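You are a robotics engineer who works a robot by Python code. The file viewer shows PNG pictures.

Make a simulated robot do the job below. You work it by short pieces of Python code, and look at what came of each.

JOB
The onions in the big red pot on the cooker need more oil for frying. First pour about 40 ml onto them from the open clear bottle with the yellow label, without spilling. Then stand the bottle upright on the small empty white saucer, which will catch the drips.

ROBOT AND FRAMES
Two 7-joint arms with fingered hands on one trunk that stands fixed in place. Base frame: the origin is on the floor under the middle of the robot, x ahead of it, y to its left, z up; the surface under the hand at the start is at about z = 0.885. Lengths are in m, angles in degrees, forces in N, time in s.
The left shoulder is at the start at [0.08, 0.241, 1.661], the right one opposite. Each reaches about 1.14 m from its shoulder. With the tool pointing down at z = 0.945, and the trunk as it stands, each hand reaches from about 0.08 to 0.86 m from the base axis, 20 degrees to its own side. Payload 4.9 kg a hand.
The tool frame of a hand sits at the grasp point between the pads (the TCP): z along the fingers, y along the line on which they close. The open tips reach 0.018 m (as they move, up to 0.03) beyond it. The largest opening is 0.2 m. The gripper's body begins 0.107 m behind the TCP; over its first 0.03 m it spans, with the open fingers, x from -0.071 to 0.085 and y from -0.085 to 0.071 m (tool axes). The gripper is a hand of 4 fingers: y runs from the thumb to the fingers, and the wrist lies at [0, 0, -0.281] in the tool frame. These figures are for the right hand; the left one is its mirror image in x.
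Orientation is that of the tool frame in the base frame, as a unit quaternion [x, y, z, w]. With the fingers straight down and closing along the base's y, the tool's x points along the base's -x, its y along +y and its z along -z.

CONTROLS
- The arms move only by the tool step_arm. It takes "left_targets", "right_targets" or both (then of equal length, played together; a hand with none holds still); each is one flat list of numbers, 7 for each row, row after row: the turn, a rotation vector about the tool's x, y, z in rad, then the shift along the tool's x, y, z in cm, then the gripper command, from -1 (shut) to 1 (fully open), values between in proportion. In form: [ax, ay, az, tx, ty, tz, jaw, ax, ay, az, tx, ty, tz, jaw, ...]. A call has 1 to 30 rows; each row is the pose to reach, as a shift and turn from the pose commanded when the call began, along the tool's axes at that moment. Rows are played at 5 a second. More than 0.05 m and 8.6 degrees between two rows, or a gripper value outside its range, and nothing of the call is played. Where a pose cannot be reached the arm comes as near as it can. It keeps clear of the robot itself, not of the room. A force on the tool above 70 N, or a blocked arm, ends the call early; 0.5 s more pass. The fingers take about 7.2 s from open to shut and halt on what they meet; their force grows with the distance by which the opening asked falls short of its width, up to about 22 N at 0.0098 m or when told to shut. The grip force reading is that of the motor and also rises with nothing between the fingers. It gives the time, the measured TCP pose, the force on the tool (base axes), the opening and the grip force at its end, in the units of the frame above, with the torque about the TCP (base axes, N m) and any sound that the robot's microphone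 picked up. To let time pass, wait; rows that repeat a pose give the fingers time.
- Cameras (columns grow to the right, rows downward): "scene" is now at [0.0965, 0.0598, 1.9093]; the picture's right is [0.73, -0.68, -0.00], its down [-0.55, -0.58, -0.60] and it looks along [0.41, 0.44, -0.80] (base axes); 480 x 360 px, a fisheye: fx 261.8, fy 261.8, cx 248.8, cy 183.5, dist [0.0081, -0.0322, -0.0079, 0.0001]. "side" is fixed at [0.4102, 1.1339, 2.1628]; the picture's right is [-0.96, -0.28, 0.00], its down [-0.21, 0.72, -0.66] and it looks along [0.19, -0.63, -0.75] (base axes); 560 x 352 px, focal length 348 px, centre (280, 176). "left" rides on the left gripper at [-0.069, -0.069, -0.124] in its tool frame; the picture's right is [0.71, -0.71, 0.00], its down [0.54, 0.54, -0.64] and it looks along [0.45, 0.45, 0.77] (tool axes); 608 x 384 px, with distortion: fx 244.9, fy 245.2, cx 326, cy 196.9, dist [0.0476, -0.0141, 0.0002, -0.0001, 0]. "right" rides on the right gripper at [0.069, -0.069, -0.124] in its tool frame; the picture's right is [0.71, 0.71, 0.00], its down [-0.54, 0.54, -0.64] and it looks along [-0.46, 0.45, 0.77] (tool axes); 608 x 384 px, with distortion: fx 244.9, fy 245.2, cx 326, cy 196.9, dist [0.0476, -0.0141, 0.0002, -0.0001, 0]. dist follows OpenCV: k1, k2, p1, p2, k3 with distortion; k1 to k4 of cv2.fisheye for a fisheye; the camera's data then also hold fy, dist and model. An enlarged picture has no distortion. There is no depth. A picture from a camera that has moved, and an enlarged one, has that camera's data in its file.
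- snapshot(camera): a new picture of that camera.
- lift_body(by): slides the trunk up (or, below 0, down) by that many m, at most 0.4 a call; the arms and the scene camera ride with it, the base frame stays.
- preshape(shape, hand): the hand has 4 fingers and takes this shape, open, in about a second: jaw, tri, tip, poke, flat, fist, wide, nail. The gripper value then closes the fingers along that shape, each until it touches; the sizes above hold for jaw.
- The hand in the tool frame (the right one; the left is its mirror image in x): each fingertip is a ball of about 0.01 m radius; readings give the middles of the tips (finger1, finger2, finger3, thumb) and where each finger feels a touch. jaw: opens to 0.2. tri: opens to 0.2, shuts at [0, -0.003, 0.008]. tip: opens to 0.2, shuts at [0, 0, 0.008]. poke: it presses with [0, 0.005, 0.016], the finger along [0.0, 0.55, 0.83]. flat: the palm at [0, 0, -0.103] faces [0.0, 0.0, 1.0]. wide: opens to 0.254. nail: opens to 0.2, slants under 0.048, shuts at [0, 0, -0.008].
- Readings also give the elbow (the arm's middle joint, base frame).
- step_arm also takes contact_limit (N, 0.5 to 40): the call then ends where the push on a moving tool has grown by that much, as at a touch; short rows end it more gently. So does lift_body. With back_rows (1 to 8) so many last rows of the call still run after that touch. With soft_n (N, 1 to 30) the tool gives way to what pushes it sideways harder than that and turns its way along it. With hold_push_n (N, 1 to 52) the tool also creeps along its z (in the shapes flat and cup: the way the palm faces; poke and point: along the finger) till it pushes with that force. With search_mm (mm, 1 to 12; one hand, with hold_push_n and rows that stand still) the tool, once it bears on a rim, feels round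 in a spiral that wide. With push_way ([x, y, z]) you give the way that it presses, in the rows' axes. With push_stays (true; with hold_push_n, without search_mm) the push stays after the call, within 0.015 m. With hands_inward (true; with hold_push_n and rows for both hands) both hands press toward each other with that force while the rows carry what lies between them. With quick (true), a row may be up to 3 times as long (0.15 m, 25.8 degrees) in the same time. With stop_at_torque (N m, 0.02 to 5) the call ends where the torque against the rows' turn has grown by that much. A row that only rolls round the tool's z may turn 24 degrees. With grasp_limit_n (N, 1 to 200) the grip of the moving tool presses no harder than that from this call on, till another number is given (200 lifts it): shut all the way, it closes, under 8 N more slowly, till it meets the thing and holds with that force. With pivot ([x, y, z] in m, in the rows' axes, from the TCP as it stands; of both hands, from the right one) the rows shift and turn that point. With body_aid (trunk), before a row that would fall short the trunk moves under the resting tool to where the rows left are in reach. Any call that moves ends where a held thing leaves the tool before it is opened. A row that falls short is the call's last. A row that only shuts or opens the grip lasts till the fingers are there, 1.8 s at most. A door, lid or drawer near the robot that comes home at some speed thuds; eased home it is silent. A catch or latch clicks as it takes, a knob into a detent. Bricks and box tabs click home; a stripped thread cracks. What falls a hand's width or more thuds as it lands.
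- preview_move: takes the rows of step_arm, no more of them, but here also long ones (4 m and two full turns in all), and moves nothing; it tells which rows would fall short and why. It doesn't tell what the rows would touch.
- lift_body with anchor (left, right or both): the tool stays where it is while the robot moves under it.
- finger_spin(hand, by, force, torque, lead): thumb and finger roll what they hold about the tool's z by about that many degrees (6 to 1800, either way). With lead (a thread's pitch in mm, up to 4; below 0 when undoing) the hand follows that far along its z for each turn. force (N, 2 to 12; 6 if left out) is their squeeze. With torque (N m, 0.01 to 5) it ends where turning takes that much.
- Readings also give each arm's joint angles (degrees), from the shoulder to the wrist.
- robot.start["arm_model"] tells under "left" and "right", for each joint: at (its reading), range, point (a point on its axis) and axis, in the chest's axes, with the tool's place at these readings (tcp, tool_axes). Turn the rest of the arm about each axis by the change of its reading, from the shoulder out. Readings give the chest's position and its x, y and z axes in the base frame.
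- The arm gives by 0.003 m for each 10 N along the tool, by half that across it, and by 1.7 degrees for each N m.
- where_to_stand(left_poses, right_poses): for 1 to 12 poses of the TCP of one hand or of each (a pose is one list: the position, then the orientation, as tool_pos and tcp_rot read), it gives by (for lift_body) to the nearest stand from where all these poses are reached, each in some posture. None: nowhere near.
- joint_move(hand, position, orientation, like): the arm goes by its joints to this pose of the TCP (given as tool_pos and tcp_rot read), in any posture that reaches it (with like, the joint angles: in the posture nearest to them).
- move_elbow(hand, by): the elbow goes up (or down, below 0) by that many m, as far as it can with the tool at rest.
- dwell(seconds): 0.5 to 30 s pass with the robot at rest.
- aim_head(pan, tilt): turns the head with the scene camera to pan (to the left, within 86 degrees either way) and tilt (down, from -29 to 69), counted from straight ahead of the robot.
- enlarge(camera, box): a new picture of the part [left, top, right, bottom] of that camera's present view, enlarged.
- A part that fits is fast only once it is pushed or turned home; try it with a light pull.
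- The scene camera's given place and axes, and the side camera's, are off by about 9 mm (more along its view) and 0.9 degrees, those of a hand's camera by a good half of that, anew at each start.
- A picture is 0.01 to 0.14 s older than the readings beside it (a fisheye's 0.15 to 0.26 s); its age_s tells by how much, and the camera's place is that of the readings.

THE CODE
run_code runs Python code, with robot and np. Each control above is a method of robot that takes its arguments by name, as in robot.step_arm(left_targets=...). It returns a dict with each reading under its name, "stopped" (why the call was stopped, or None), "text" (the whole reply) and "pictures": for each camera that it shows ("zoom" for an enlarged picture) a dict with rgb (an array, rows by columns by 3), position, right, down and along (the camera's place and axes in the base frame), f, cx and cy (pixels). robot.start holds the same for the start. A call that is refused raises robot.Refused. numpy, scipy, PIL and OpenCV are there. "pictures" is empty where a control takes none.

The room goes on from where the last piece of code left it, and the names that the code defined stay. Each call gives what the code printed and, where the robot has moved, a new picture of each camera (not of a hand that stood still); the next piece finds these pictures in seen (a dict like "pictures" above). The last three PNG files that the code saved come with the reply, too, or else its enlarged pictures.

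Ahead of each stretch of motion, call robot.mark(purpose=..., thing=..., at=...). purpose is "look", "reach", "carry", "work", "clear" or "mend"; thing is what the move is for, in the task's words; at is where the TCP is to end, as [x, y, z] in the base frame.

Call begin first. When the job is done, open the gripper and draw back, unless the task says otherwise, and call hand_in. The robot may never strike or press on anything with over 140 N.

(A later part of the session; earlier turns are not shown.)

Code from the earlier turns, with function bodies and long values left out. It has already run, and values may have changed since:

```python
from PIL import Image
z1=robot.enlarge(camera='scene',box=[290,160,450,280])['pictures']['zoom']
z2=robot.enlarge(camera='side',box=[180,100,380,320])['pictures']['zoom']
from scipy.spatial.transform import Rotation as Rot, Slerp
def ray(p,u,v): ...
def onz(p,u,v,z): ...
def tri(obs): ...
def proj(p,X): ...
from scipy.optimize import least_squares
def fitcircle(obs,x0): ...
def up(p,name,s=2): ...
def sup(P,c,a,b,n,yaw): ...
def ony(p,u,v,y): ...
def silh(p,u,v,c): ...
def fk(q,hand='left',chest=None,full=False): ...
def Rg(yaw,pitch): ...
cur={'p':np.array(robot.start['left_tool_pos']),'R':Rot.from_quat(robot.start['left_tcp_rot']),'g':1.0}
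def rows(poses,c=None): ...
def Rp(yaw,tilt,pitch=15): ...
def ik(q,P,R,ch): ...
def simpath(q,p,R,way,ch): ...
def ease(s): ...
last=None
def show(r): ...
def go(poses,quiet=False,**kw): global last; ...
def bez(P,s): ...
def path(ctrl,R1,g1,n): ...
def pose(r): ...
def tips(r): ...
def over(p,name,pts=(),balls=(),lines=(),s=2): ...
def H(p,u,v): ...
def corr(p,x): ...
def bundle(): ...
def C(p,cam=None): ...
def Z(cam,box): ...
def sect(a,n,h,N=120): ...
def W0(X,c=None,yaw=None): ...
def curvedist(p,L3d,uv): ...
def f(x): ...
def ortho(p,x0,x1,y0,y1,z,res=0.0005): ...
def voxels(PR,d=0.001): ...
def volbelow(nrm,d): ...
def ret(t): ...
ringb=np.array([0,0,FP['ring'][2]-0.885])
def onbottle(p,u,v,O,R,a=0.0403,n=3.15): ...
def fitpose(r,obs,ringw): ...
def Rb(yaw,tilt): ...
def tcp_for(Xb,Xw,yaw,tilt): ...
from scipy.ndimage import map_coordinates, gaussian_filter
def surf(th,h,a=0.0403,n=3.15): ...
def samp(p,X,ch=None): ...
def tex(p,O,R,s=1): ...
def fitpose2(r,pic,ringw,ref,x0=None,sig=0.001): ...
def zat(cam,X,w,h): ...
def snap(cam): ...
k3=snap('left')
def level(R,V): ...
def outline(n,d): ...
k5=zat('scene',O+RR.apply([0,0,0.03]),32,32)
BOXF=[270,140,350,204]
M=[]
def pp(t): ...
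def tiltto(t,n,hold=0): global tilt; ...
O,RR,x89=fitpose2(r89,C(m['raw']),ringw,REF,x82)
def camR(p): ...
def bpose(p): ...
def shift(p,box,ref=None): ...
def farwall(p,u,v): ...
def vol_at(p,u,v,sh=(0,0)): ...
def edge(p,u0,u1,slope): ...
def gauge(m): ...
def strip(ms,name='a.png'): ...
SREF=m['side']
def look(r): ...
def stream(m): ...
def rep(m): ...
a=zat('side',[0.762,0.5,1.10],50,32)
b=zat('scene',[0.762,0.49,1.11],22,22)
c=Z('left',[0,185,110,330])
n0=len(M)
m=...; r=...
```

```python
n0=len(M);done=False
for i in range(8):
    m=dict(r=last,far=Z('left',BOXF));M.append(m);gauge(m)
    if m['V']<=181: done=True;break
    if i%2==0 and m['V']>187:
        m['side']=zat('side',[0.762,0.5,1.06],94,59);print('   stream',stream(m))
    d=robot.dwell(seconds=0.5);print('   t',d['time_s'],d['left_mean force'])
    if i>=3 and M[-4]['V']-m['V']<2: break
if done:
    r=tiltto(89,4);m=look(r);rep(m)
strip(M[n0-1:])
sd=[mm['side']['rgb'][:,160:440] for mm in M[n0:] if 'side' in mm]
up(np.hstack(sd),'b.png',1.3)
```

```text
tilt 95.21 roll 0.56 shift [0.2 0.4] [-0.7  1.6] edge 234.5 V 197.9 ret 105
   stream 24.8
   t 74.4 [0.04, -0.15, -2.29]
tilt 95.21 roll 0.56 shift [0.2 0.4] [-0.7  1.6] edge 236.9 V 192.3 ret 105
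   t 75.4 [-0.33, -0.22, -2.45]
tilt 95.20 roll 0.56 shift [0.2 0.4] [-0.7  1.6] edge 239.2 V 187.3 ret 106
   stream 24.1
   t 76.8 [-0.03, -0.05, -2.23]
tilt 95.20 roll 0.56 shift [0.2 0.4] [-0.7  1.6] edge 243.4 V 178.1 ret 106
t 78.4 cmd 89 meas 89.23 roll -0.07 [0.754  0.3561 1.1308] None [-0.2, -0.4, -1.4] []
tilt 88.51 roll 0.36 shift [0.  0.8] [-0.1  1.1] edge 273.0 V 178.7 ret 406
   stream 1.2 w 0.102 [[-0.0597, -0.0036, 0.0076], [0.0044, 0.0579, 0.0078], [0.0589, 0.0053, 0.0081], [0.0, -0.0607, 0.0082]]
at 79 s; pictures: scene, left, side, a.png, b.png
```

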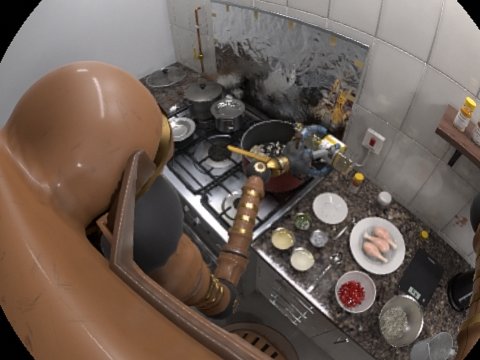

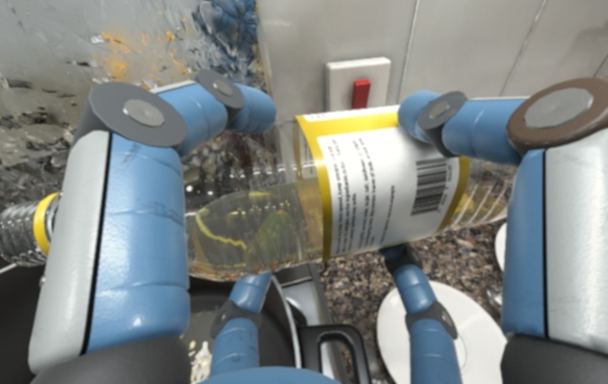

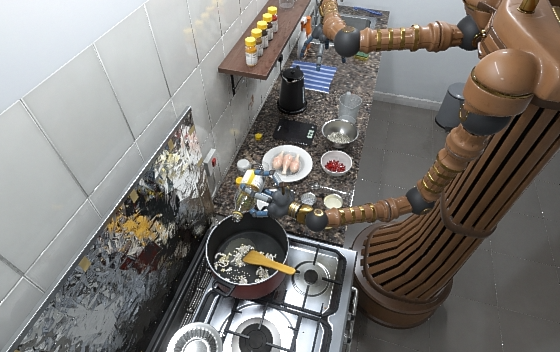

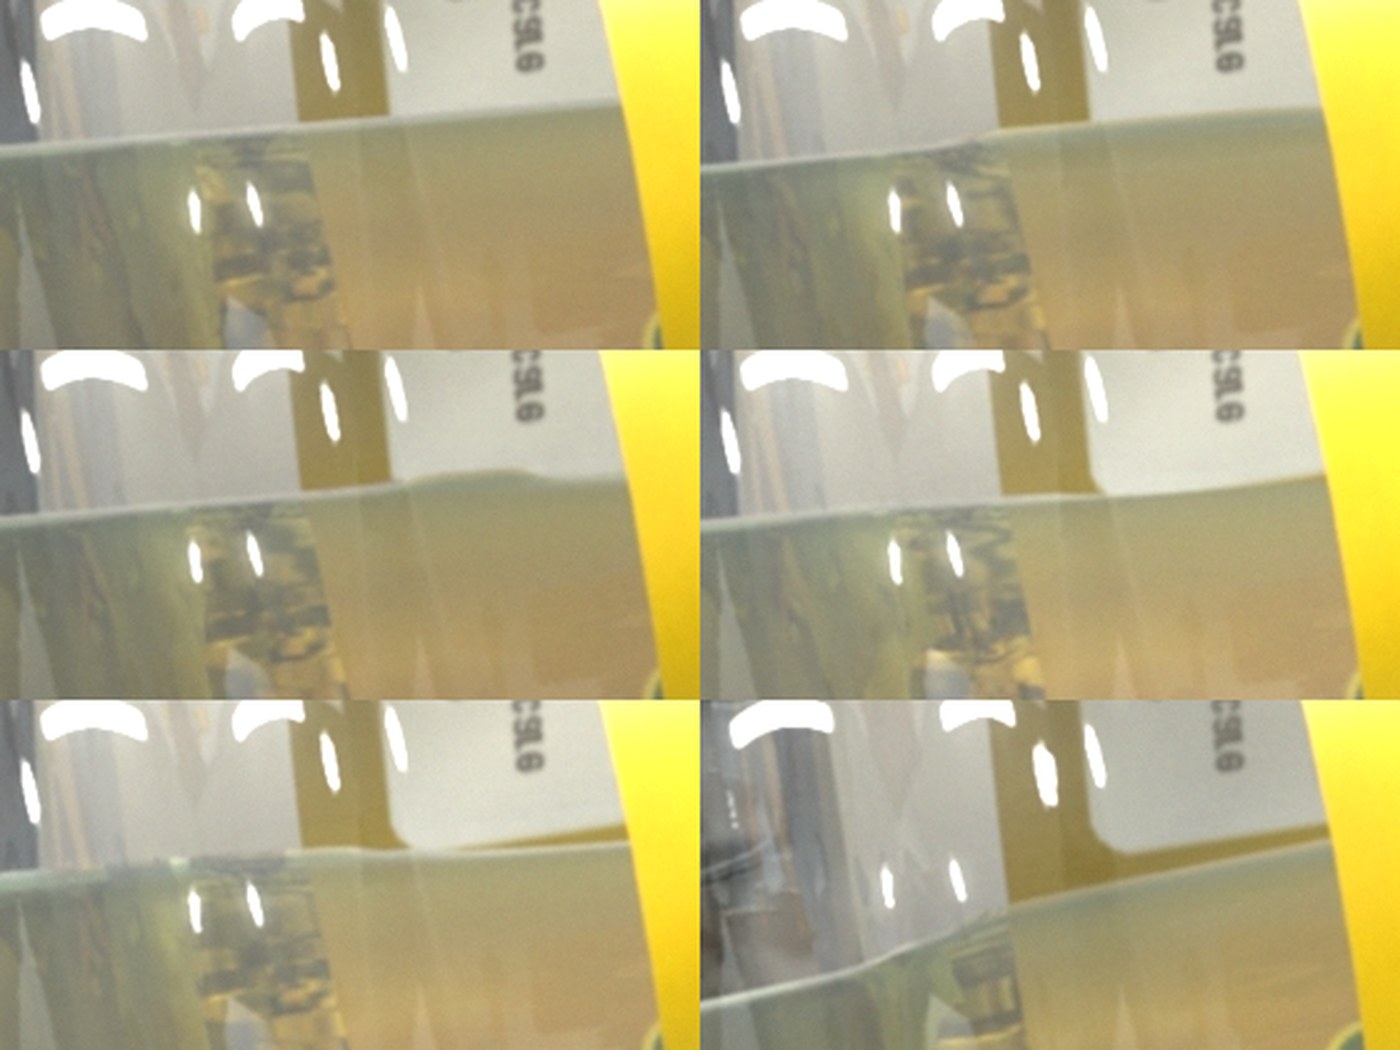

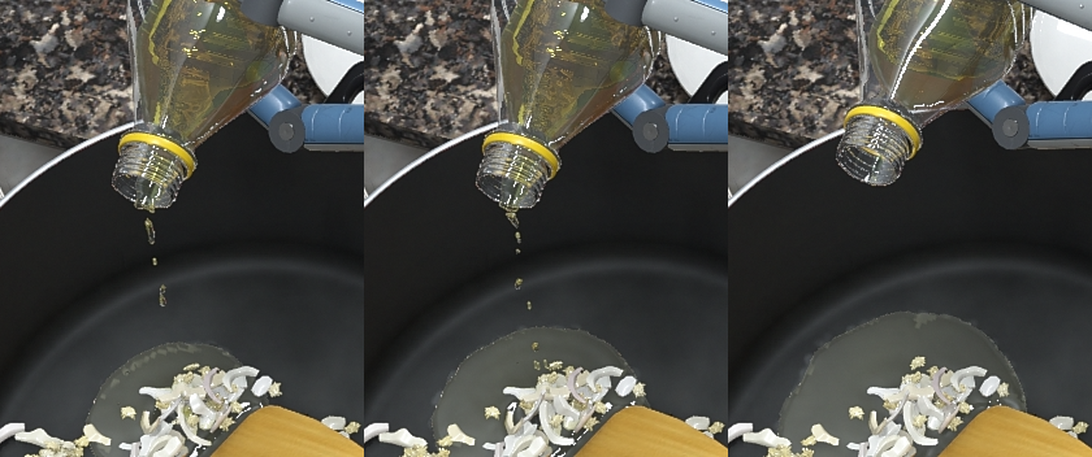

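```python
d=robot.dwell(seconds=25);W2=[d];print(d['time_s'],d['left_mean force'],d['left_torque'],d['right_mean force'])
m=look(d);rep(m);m['mid']=Z('left',[175,165,345,290]);m['base']=zat('scene',O+RR.apply([0,0,0.03]),32,32)
p6=Z('side',[195,200,310,305])
strip([M[3],m])
up(np.vstack([np.hstack([M[3]['mid']['rgb'],m['mid']['rgb']]),np.pad(np.hstack([M[3]['base']['rgb'],m['base']['rgb']]),((0,0),(0,256),(0,0)))]),'b.png',1.2)
Image.fromarray(ortho(C(p6),0.58,0.89,0.38,0.68,0.905,0.0004)).save('c.png')
```

```text
106.9 [0.01, -0.06, -2.31] [0.02, 0.01, -0.02] [0.04, 0.03, 0.01]
tilt 88.54 roll 0.36 shift [0.  0.9] [-0.2  1.3] edge 263.7 V 195.8 ret 404
   stream 1.2 w 0.102 [[-0.0597, -0.0036, 0.0076], [0.0044, 0.0579, 0.0078], [0.0589, 0.0053, 0.0081], [0.0, -0.0607, 0.0082]]
at 107 s; pictures: scene, side, a.png, b.png, c.png
```

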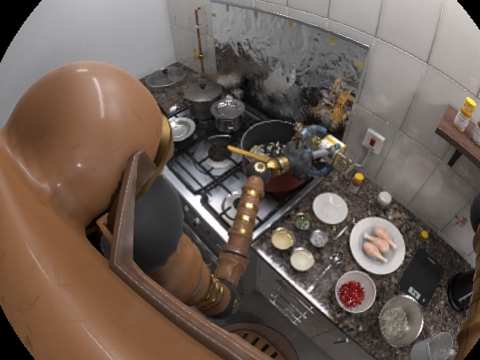

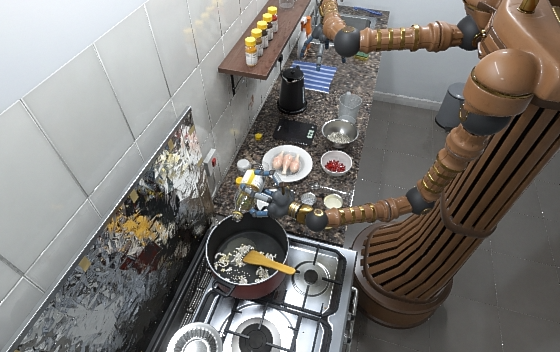

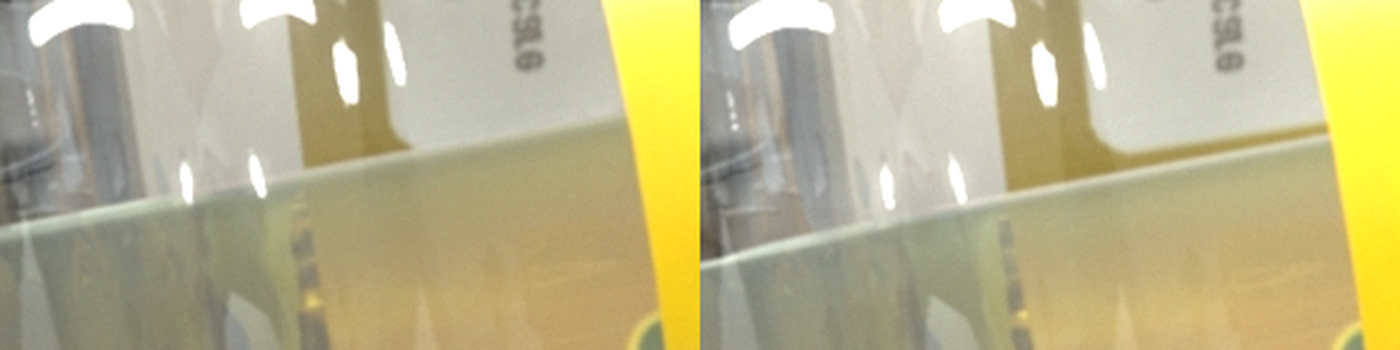

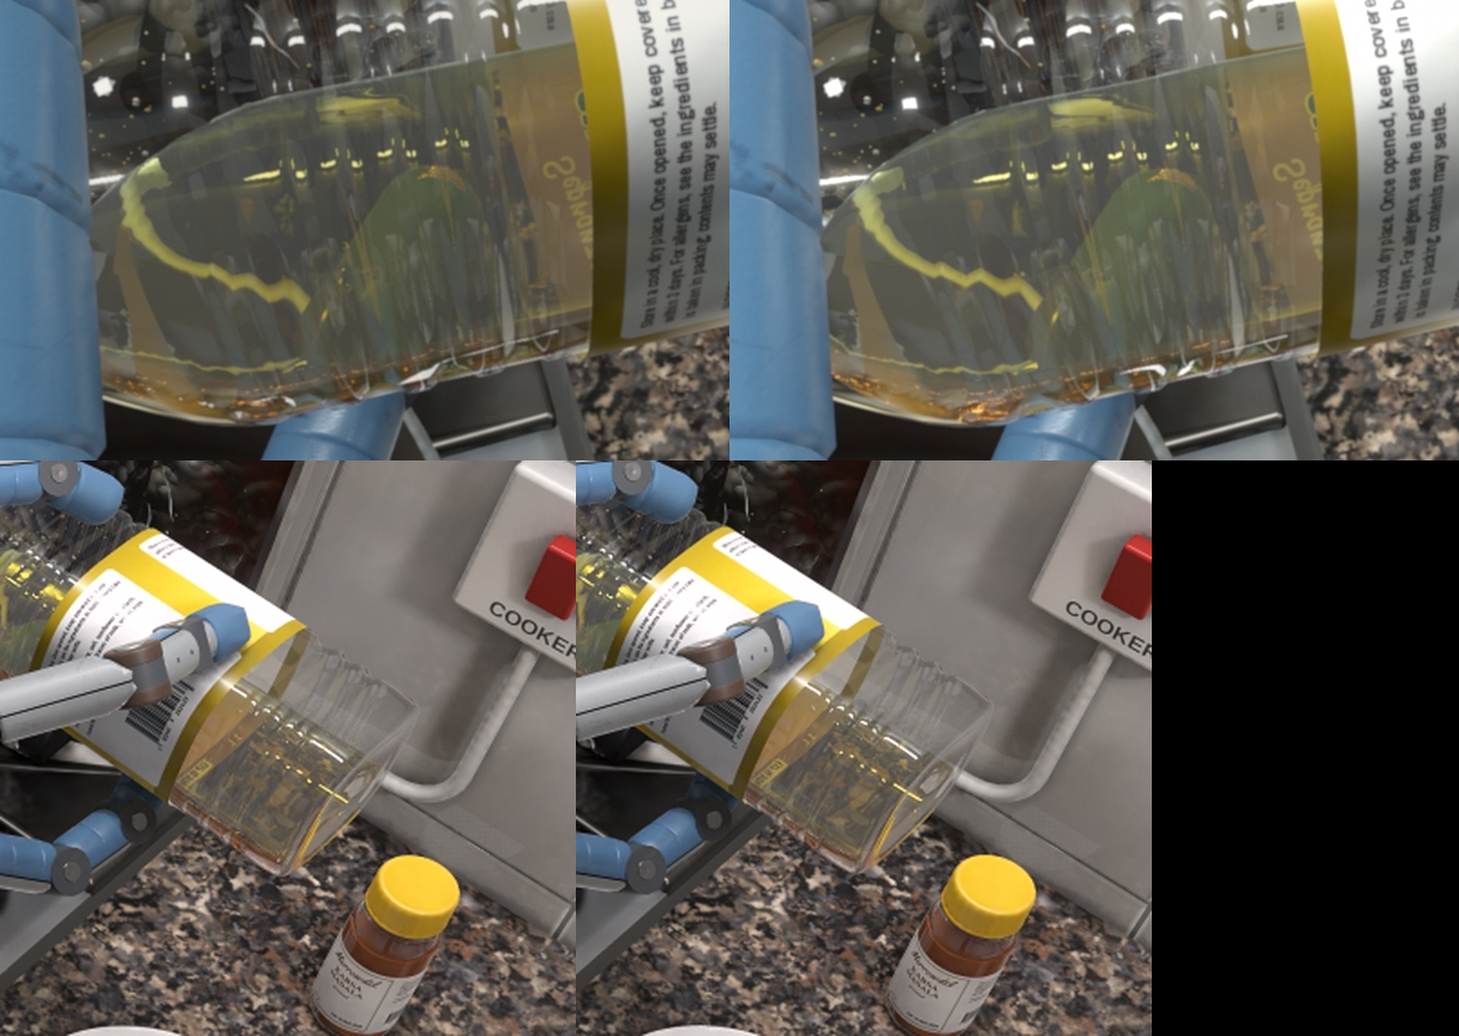

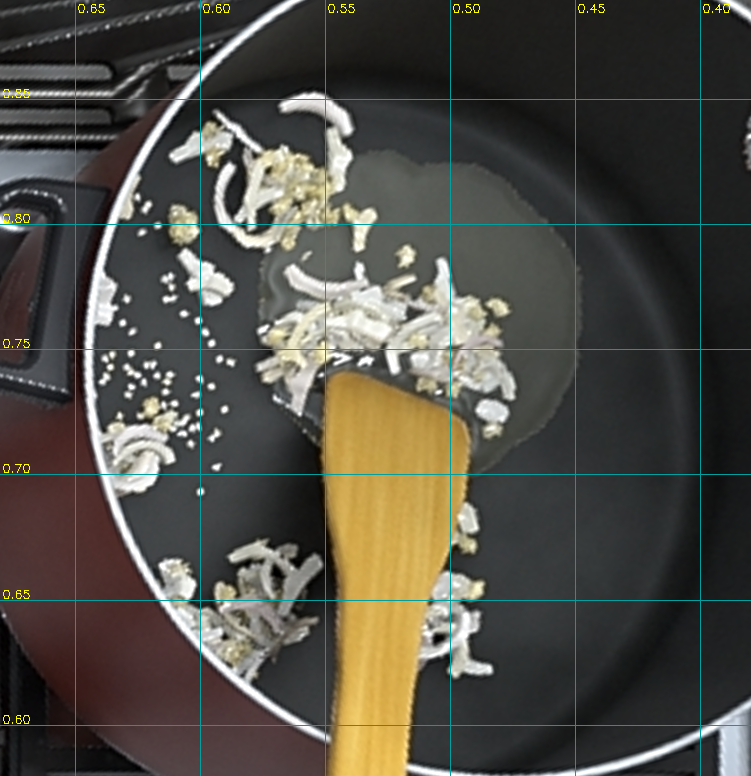

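```python
robot.mark(purpose='look',thing='oil level in the bottle',at=[float(x) for x in pp(82)[0]])
r=tiltto(82,6)
d=robot.dwell(seconds=25);W2.append(d);print(d['time_s'],d['left_mean force'],d['left_torque'],d['right_mean force'])
m=look(d);rep(m);m['mid']=Z('left',[175,165,345,290]);m['raw']=snap('left');m82=m
O82,R82=bpose(M[0]['far']);m['base']=zat('scene',O82+R82.apply([0,0,0.03]),32,32)
strip([M[0],m])
up(np.vstack([np.hstack([M[0]['mid']['rgb'],m['mid']['rgb']]),np.pad(np.hstack([k5['rgb'],m['base']['rgb']]),((0,0),(0,256),(0,0)))]),'b.png',1.2)
```

```text
t 108.1 cmd 82 meas 82.22 roll -0.04 [0.7529 0.3533 1.1298] None [0.7, 0.1, -1.8] []
133.3 [-0.02, 0.01, -2.35] [0.1, -0.01, -0.02] [0.01, 0.05, 0.04]
tilt 81.38 roll 0.34 shift [0.1 0.8] [0.9 1. ] edge 196.0 V 415.7 ret 751
   stream 1.3 w 0.1019 [[-0.0597, -0.0036, 0.0076], [0.0044, 0.0579, 0.0078], [0.0589, 0.0053, 0.0081], [0.0, -0.0607, 0.0082]]
at 133 s; pictures: scene, left, side, a.png, b.png
```

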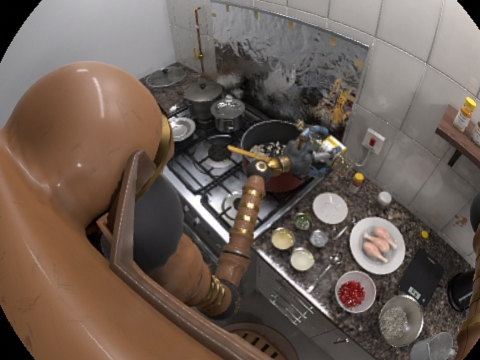

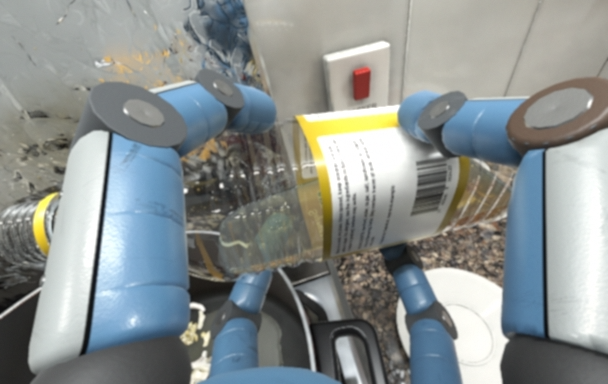

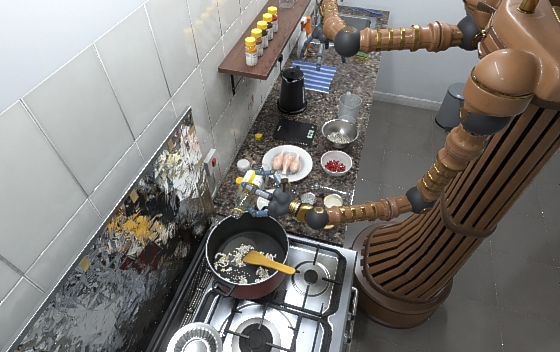

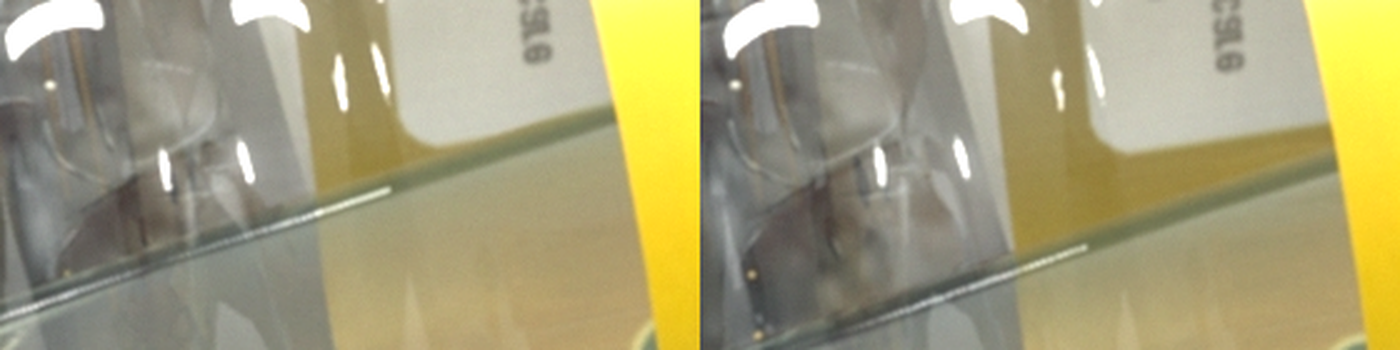

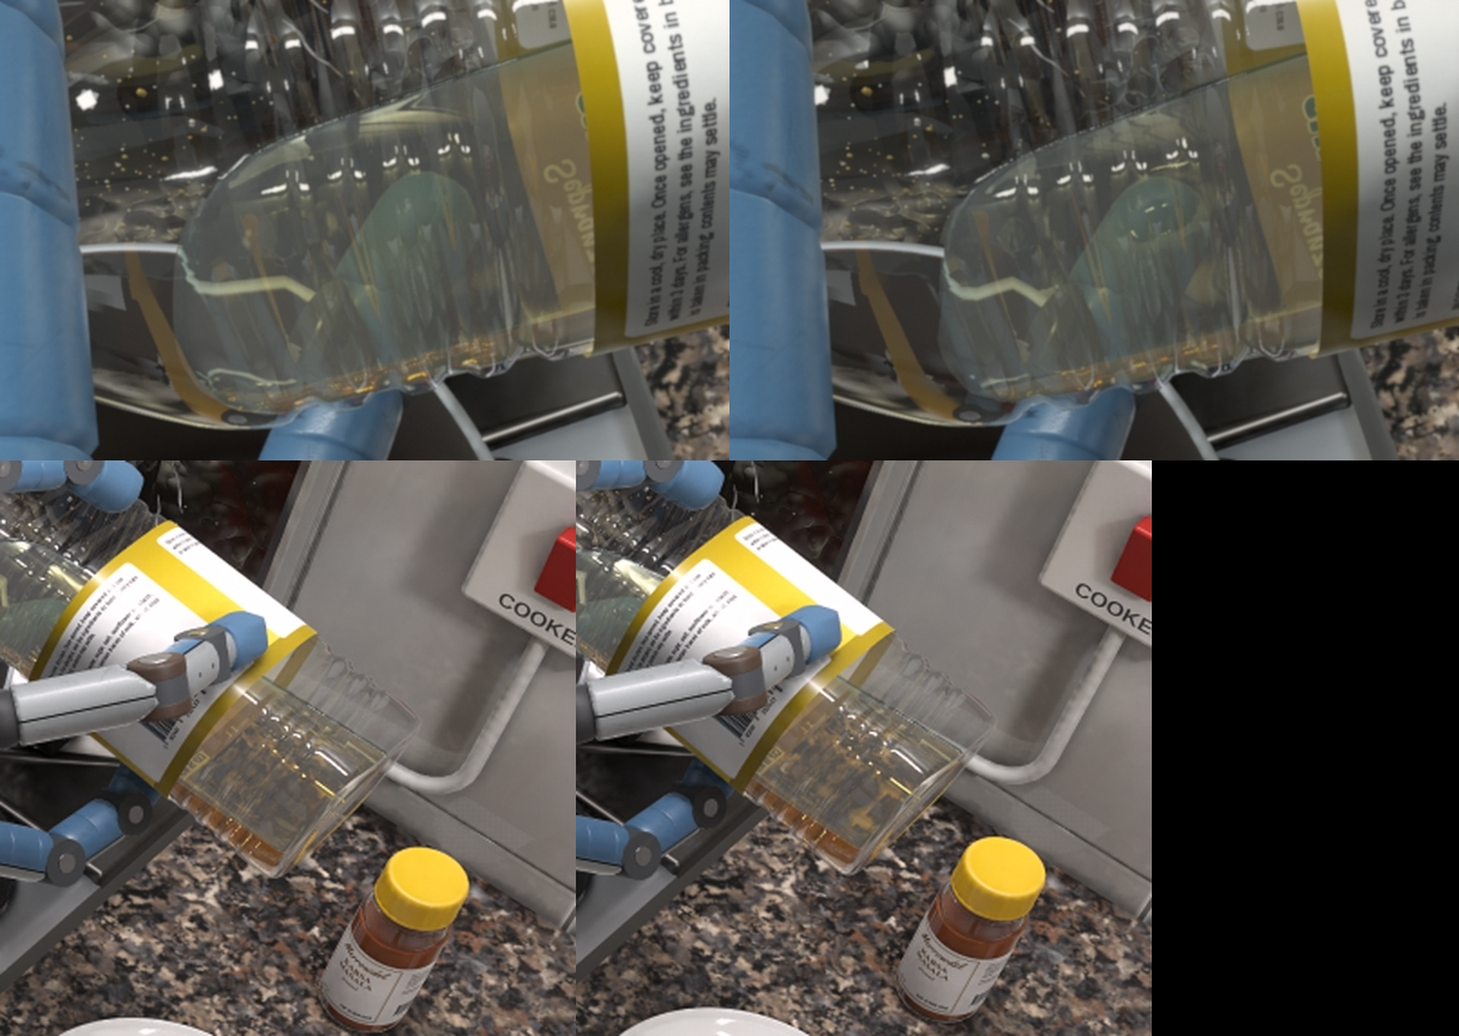

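```python
def wall(p,u,v,far,a=0.0403):
    O,R=bpose(p);o,d=ray(C(p),u,v);o=R.inv().apply(o-O);d=R.inv().apply(d)
    ts=np.arange(0.05,0.3,0.0001);X=o+ts[:,None]*d;F=abs(X[:,0]/a)**3.15+abs(X[:,1]/a)**3.15-1;i=np.where(F<0)[0]
    return X[i[-1] if far else i[0]]
def relpose(new,old):
    obs=[]
    for key,boxes in (('far',[((262,60,305,135),1),((285,160,325,205),1),((400,25,460,90),0),((430,150,490,220),0),((445,290,520,360),0),((490,180,560,260),0),((520,280,580,360),0)]),('mid',[((520,230,580,280),0),((520,130,580,190),0)]),('raw',[((412,155,450,210),0),((330,135,370,175),0),((335,205,375,250),0),((380,185,400,240),0)])):
        for b,fr in boxes:
            s=shift(old[key],b,new[key]);u,v=(b[0]+b[2])/2,(b[1]+b[3])/2
            obs.append((wall(new[key],u,v,fr),old[key],u+s[0],v+s[1]))
    b=(28,198,46,245);s=shift(old['raw'],b,new['raw']);print('ring shift',s)
    O,R=bpose(new['raw']);o,d=ray(C(new['raw']),39,221);Xr=o+d*(np.dot(O+R.apply(ringb)-o,d)-0.017)
    obs.append((R.inv().apply(Xr-O),old['raw'],39+s[0],221+s[1]))
    def T(x):
        O,R=bpose(old['far']);c=np.array([0,0,0.12]);Q=Rot.from_rotvec(x[3:]);return O+R.apply(x[:3]+c-Q.apply(c)),R*Q
    def f(x):
        O,R=T(x);return np.concatenate([proj(C(p),O+R.apply(X))[0]-[u,v] for X,p,u,v in obs])
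    so=least_squares(f,np.zeros(6),x_scale=[1e-3]*3+[1e-2]*3,loss='soft_l1',f_scale=0.3);print(so.x[:3]*1000,np.degrees(so.x[3:]),so.fun.round(1));return T(so.x)
M[0]['raw']=k3
Oo,Ro=relpose(m82,M[0])
def line82(p,v0):
    g=p['rgb'].astype(float).mean(2);pts=[]
    for u in range(185,250,3):
        vc=int(v0-0.333*(u-180));seg=g[vc-5:vc+6,u];w=np.clip(seg-np.percentile(seg,70),0,None);pts.append((u+.5,(w*np.arange(vc-5,vc+6)).sum()/w.sum()+.5))
    pts=np.array(pts);return np.polyfit(pts[:,0],pts[:,1],1)
def vol2(p,u,v,O,R):
    o,d=ray(C(p),u,v);o=R.inv().apply(o-O);d=R.inv().apply(d)
    ts=np.arange(0.1,0.3,0.00002);X=o+ts[:,None]*d;i=np.where(abs(X[:,0]/0.0388)**3.2+abs(X[:,1]/0.0388)**3.2<1)[0][-1]
    n=R.inv().apply([0,0,1]);return volbelow(n,n@X[i])
la=line82(M[0]['far'],271);lb=line82(m82['far'],293.6);print(la,lb)
Va=vol2(M[0]['far'],220,np.polyval(la,220),Oo,Ro);Vb=vol2(m82['far'],220,np.polyval(lb,220),*bpose(m82['far']));print(Va,Vb,Va-Vb)
```

```text
ring shift [0.8238 3.0308]
[-0.2635 -0.8805 -0.0323] [-0.9954 -0.1224  0.1701] [ 0.1 -0.2 -0.6  0.3 -0.1 -0.2  0.1  0.1  0.1  0.2  0.  -0.1 -0.2 -0.1 -0.1  0.   0.1  0.2  0.7 -0.2  1.1 -0.2  1.2 -0.8  0.9  0.1  2.  -0.3]
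[ -0.3696 339.4521] [ -0.3527 358.5592]
252.44529719795125 224.99818117825066 27.447116019700587
at 133 s; pictures: none, as the robot has not moved
```

```python
PC=np.array([0.763,0.513]);ANG=np.radians(np.arange(-125,16,5));RAD=np.arange(0.03,0.096,0.0005)
PG_=np.stack([PC[0]+np.outer(np.cos(ANG),RAD),PC[1]+np.outer(np.sin(ANG),RAD),np.full((len(ANG),len(RAD)),0.905)],-1).reshape(-1,3)
def pol(p):
    p=C(p);a=[samp(p,PG_,c).reshape(len(ANG),-1) for c in range(3)];return np.log((a[0]+a[1]+4)/(2*a[2]+4))
P0=pol(SREF)
def puddle(p):
    D=np.clip(gaussian_filter(pol(p)-P0,(0.5,1)),-0.02,0.16)
    rr=RAD[np.argmax(np.cumsum(D-0.06,1),1)];return float(np.mean(np.sort(rr)[4:-4])),D
ims=[]
for mm in M[n0-1:]:
    if 'side' in mm:
        rr,D=puddle(mm['side']);print(round(rr,4),round(np.pi*rr*rr*1e4));ims.append(ortho(C(mm['side']),0.66,0.87,0.41,0.58,0.905,0.0007))
Image.fromarray(np.hstack(ims)).save('a.png');print(np.median(D[:,20:50]),np.median(D[:,-30:]))
```

```text
0.03 28
0.0438 60
0.0538 91
0.0622 121
0.0642 130
0.0665 139
0.08576681910531118 -0.0014349682028926202
at 133 s; pictures: a.png
```

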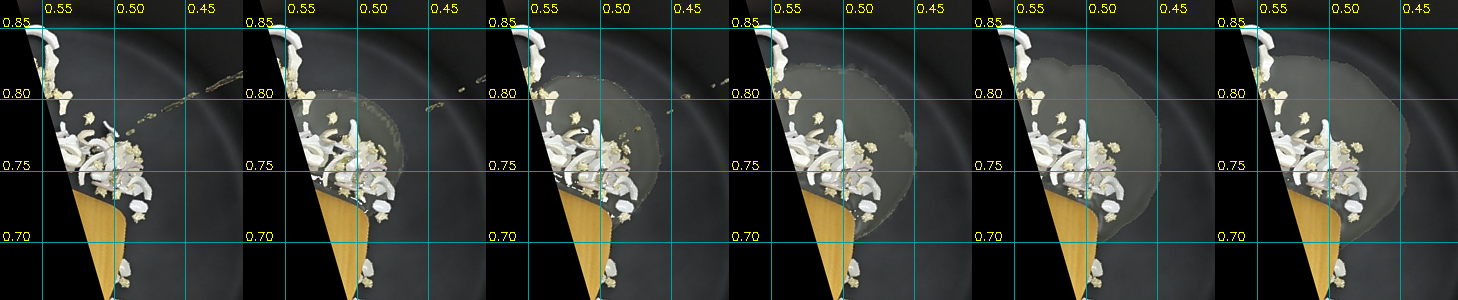

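```python
robot.mark(purpose='work',thing='pour oil from the bottle onto the onions in the big red pot',at=[float(x) for x in pp(96.6)[0]])
r=tiltto(96.6,16);tn=r['time_s'];ton=None;T2=[]
for i in range(8):
    mm=dict(side=zat('side',[0.762,0.5,1.06],94,59));T2.append(mm);s=stream(mm);rr=puddle(mm['side'])[0];A=np.pi*rr*rr*1e4
    tn+=0.4
    if ton is None and (s>2.5 or A>145): ton=tn-(0.9 if i==0 else 0.6)
    el=0 if ton is None else tn-ton
    print(round(tn,1),'stream',s,'area',round(A),'el',round(el,1))
    if A>=172 or (el>=3.0 and A>=155) or el>=5.5: break
    if ton is None and i>=2: break
    tn=robot.dwell(seconds=0.5)['time_s']
if ton is not None:
    r=tiltto(82,7)
    d=robot.dwell(seconds=5);W3=[d];print(d['time_s'],d['left_mean force'])
    m=look(d);m['mid']=Z('left',[175,165,345,290]);m['raw']=snap('left');m82b=m
    print(np.pi*puddle(m['side'])[0]**2*1e4,d['left_fingertips']);T2.append(m)
    up(np.clip(np.hstack([m82['far']['rgb'],m['far']['rgb']])*1.7,0,255).astype(np.uint8),'a.png',1)
up(np.hstack([mm['side']['rgb'][:,180:420] for mm in T2]),'b.png',1.2)
```

```text
t 136.8 cmd 96.6 meas 96.22 roll 0.02 [0.7545 0.359  1.1319] None [0.3, -0.8, -2.3] []
137.2 stream 1.9 area 138 el 0
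138.2 stream 25.4 area 142 el 0.6
139.3 stream 28.0 area 148 el 1.7
140.4 stream 29.8 area 154 el 2.8
141.4 stream 33.7 area 163 el 3.8
t 143.1 cmd 82 meas 82.27 roll 0.19 [0.7534 0.3541 1.1303] None [0.5, -0.6, -2.6] []
148.3 [0.0, 0.08, -2.24]
189.73680888423468 [[-0.0597, -0.0036, 0.0076], [0.0044, 0.0579, 0.0078], [0.0589, 0.0053, 0.0081], [0.0, -0.0607, 0.0082]]
at 150 s; pictures: scene, side, a.png, b.png
```

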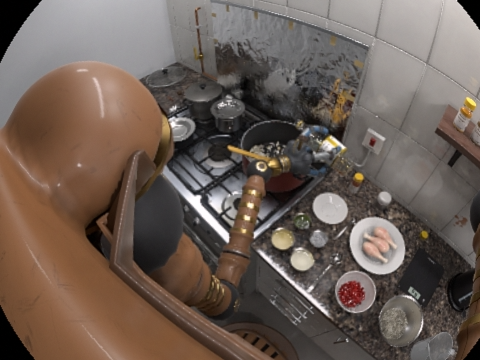

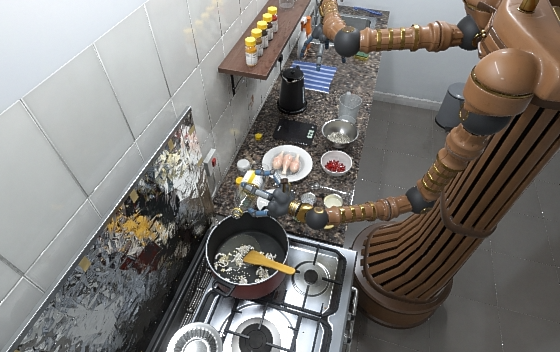

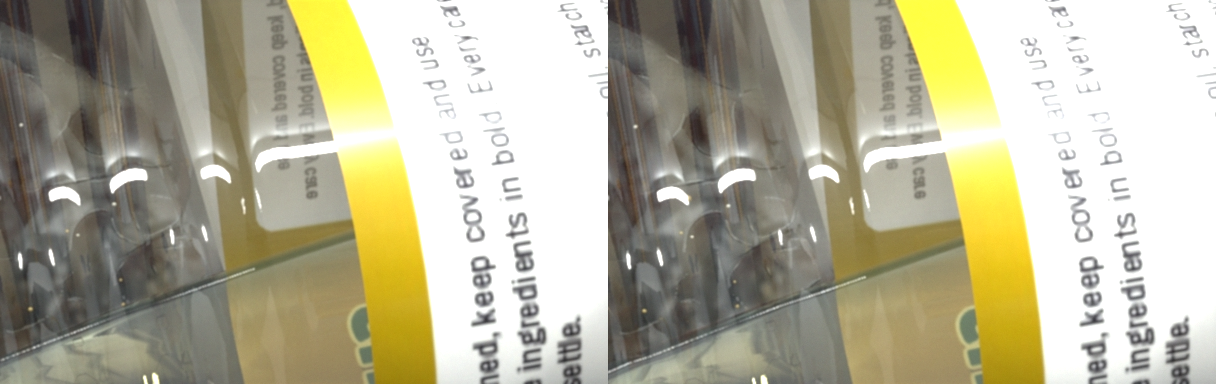

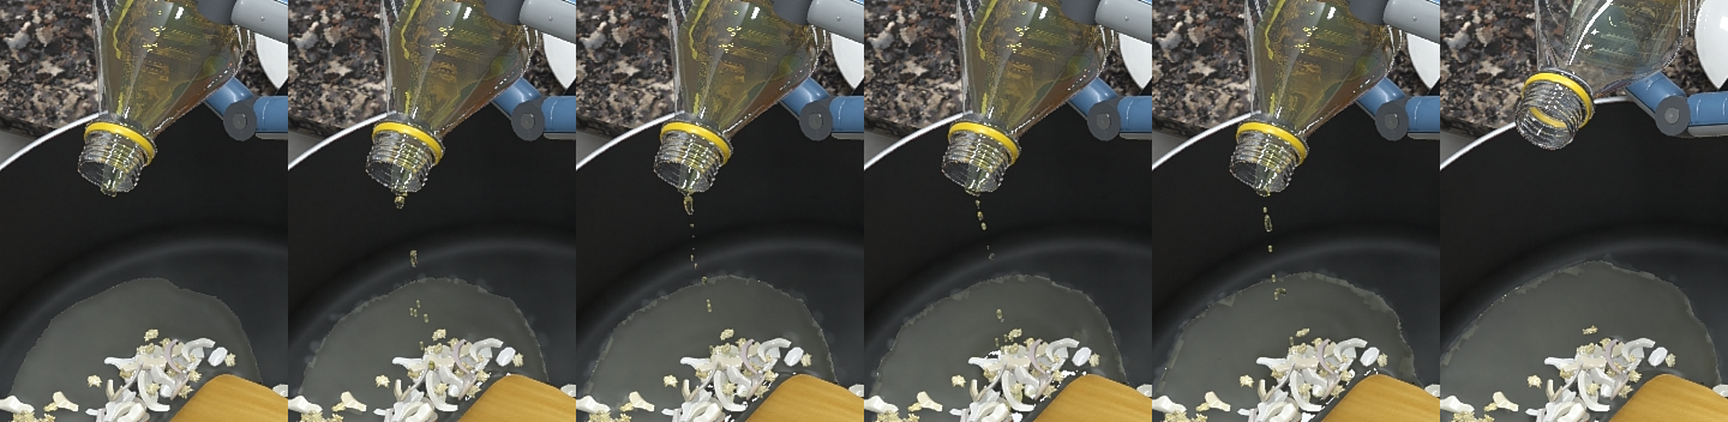

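```python
lc=line82(m82b['far'],302.5);print(lc)
Oc,Rc=relpose(m82,m82b)
Vc=vol2(m82b['far'],220,np.polyval(lc,220),Oc,Rc);print(Va,Vb,Vc,'poured',Va-Vc)
s1=zat('scene',[0.71,0.234,0.89],46,46);s2=Z('left',[385,258,525,384]);s3=Z('right',[440,235,520,310])
up(s1,'a.png');up(s2,'b.png');up(s3,'c.png')
```

```text
[ -0.343  365.5471]
ring shift [ 0.0222 -0.0097]
[-0.0135  0.0099 -0.0194] [-0.0001 -0.0037 -0.0101] [-0.  -0.  -0.   0.   0.  -0.   0.   0.  -0.   0.  -0.  -0.  -0.  -0.  -0.   0.1 -0.   0.   0.   0.   0.  -0.   0.   0.   0.  -0.   0.1  0. ]
252.44529719795125 224.99818117825066 212.64570280003466 poured 39.79959439791659
at 153 s; pictures: a.png, b.png, c.png
```

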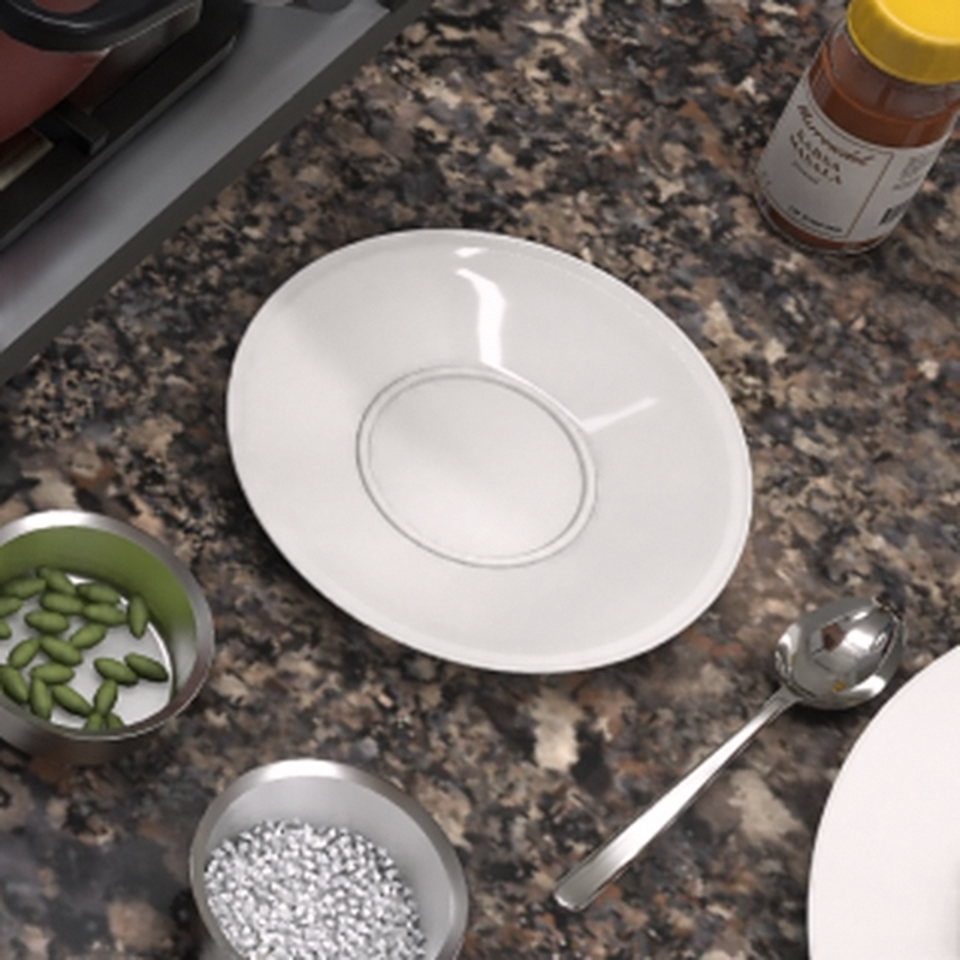

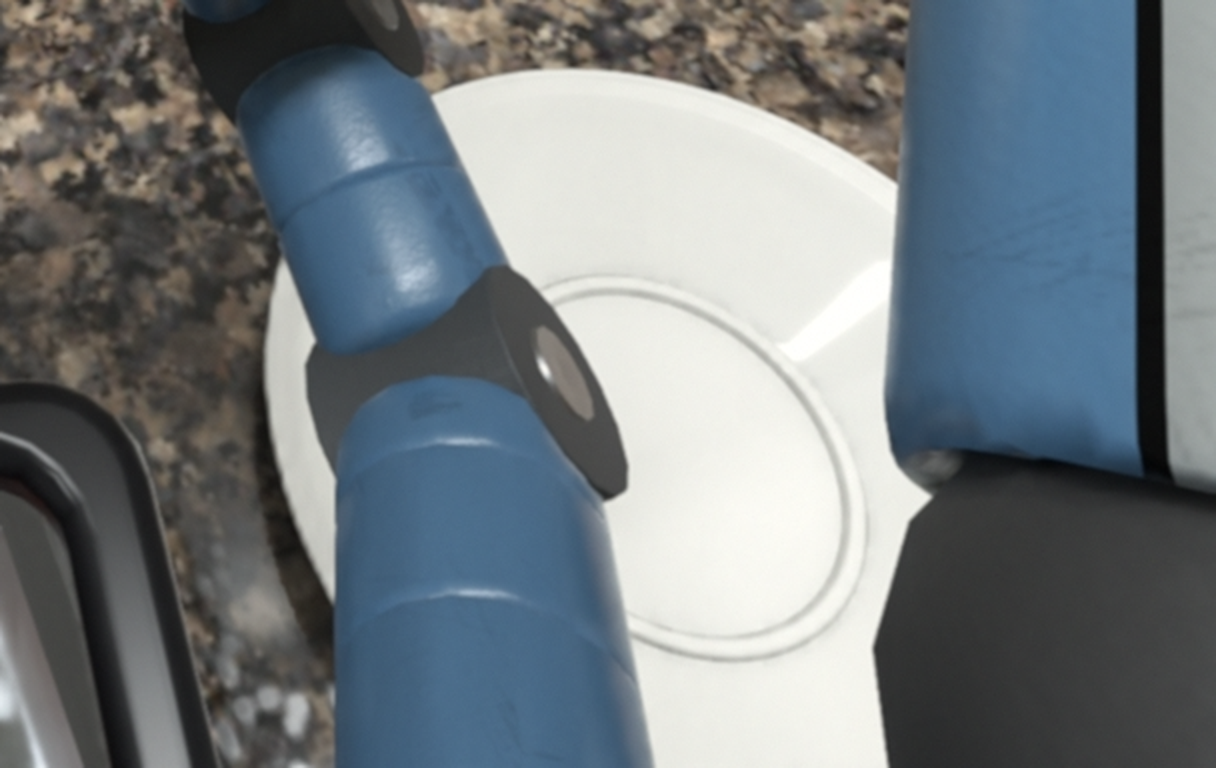

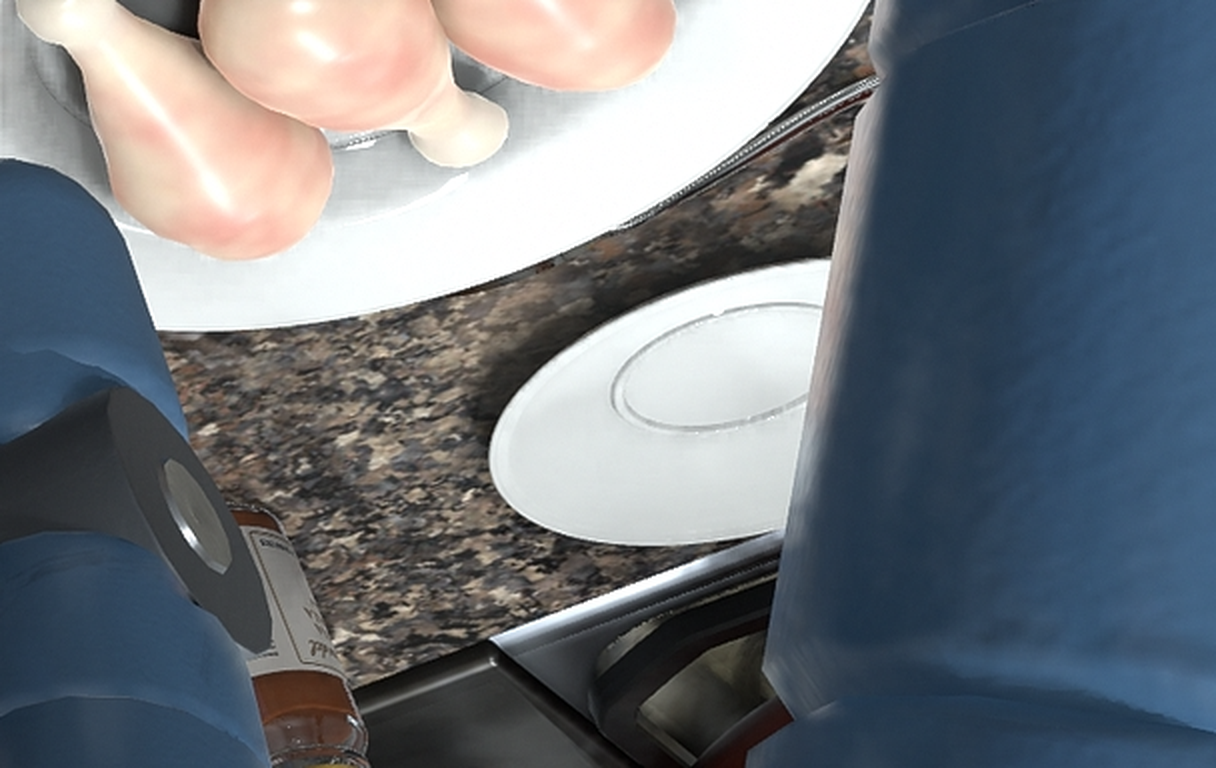

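```python
ob=[H(C(s1),*a) for a in [(358,445),(385,385),(455,367),(545,397),(597,480),(570,545),(495,567),(400,530)]]+[H(C(s2),*a) for a in [(550,286),(620,277),(720,307),(810,385),(866,510),(830,622),(730,660),(640,640)]]+[H(C(s3),*a) for a in [(612,395),(650,340),(730,310),(800,302),(650,430),(720,431),(790,412)]]
sc,e=fitcircle(ob,[0.71,0.234,0.893,0.035]);print(sc,e)
ob=[H(C(s1),*a) for a in [(227,410),(280,283),(420,229),(620,280),(752,490),(690,625),(540,672),(320,600)]]+[H(C(s2),*a) for a in [(450,87),(580,69),(750,105),(880,172),(265,360),(300,540)]]+[H(C(s3),*a) for a in [(490,450),(560,355),(700,283),(810,260),(540,525),(660,545),(770,532)]]
print(fitcircle(ob,[0.71,0.234,0.9,0.075]))
ob=[H(C(s1),*a) for a in [(190,860),(230,785),(310,760),(410,795),(467,900)]]
print('bowls',tri([(C(z1),18,238),(C(z2),312,185)]),tri([(C(z1),53,275),(C(z2),326,157)]),tri([(C(z1),15,317),(C(z2),365,160)]))
pl,Rl=pose(last);Oc_,Rc_=bpose(m82b['far'])
Rtb2=Rl.inv()*Rc_;otb2=Rl.inv().apply(Oc_-pl)
def tcp2(Xb,Xw,yaw,tilt):
    R=Rb(yaw,tilt)*Rtb2.inv(); return np.array(Xw)-R.apply(otb2+Rtb2.apply(Xb)),R
for yw in (-10,0,10,20):
    Ps,Rs=tcp2([0,0,0],[sc[0],sc[1],0.894],yw,0);zz=Rs.apply([0,0,1])
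    way=[(Ps+[0,0,0.06],Rs,-1),(Ps,Rs,-1),(Ps-0.09*zz+[0,0,0.01],Rs,0.6),(Ps-0.15*zz+[0,0,0.06],Rs,0.6)]
    print(yw,Ps,robot.preview_move(left_targets=rows(way))['text'][:250]);simpath(last['left_joint angles'],cur['p'],cur['R'],way,-0.1)
```

```text
[0.7089 0.2373 0.8956 0.0338] [-0.0012 -0.0009 -0.0021 -0.0008  0.0015  0.0026  0.002   0.0007  0.0001 -0.0008 -0.0013 -0.0021 -0.0017 -0.0011  0.      0.0008  0.0007  0.0011 -0.0011
 -0.0004  0.0012  0.001   0.0017]
(array([0.7079, 0.2373, 0.909 , 0.0748]), array([-0.0026, -0.0021, -0.0019, -0.0002,  0.0006,  0.0018,  0.001 ,  0.0017,  0.    , -0.0011, -0.0023, -0.0028,  0.0007,  0.0007,  0.0011,  0.0005,  0.0006,
       -0.0012,  0.0018,  0.0017,  0.0018]))
bowls (array([0.5748, 0.2784, 0.9126]), [np.float64(3.033730614005492e-05), np.float64(3.0337306140032047e-05)]) (array([0.5592, 0.1809, 0.9218]), [np.float64(9.979401896486852e-08), np.float64(9.979401899675563e-08)]) (array([0.4463, 0.1753, 0.9367]), [np.float64(0.005603073130111163), np.float64(0.005603073130111344)])
-10 [0.7003 0.2353 1.014 ] every row is in reach
left fingertips at the last pose, as now bent (base frame): [[0.569, 0.209, 1.15], [0.581, 0.297, 1.148], [0.561, 0.301, 1.075], [0.547, 0.213, 1.071]]
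[-104.   25.  130.  113.   41.  -45.  -18.] 0.0 elbow [0.07 0.07 1.14]
[-106.   23.  133.  105.   50.  -39.  -27.] 0.0001 elbow [0.07 0.09 1.14]
[-107.   35.  145.  118.   52.  -52.  -34.] 0.0001 elbow [0.04 0.02 1.17]
[-97.  45. 147. 132.  50. -69. -37.] 0.0076 elbow [ 0.07 -0.05  1.22]
0 [0.7008 0.2338 1.014 ] every row is in reach
left fingertips at the last pose, as now bent (base frame): [[0.576, 0.185, 1.15], [0.573, 0.274, 1.148], [0.552, 0.274, 1.075], [0.553, 0.186, 1.071]]
[-107.   29.  129.  114.   29.  -33.   -8.] 0.0 elbow [0.06 0.05 1.16]
[-107.   27.  131.  105.   41.  -27.  -20.] 0.0001 elbow [0.06 0.06 1.15]
[-107.   42.  142.  119.   48.  -39.  -35.] 0.0001 elbow [ 0.02 -0.03  1.2 ]
[-107.   51.  147.  132.   47.  -49.  -35.] 0.0013 elbow [ 0.01 -0.08  1.25]
10 [0.7015 0.2324 1.014 ] every row is in reach
left fingertips at the last pose, as now bent (base frame): [[0.587, 0.163, 1.15], [0.568, 0.25, 1.148], [0.548, 0.247, 1.074], [0.565, 0.16, 1.071]]
[-104.   34.  124.  112.   12.  -23.    4.] 0.0 elbow [0.06 0.01 1.18]
[-107.   30.  127.  104.   18.  -15.    2.] 0.0026 elbow [0.05 0.04 1.16]
[-107.   47.  138.  117.   45.  -24.  -34.] 0.0087 elbow [ 0.02 -0.06  1.23]
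[-107.   59.  143.  130.   46.  -33.  -40.] 0.0004 elbow [-0.   -0.12  1.3 ]
20 [0.7024 0.2312 1.014 ] every row is in reach
left fingertips at the last pose, as now bent (base frame): [[0.601, 0.143, 1.15], [0.568, 0.226, 1.148], [0.549, 0.218, 1.075], [0.58, 0.136, 1.071]]
[-97.  42. 121. 110.  -5. -13.  14.] 0.0 elbow [ 0.08 -0.04  1.21]
[-98.  38. 122. 101.  -2.  -7.  16.] 0.0 elbow [ 0.08 -0.02  1.19]
[-107.   47.  133.  113.    7.   -7.    5.] 0.0389 elbow [ 0.02 -0.06  1.23]
[-107.   63.  137.  125.   48.  -15.  -46.] 0.0401 elbow [-0.01 -0.13  1.33]
at 158 s; pictures: scene, side
```

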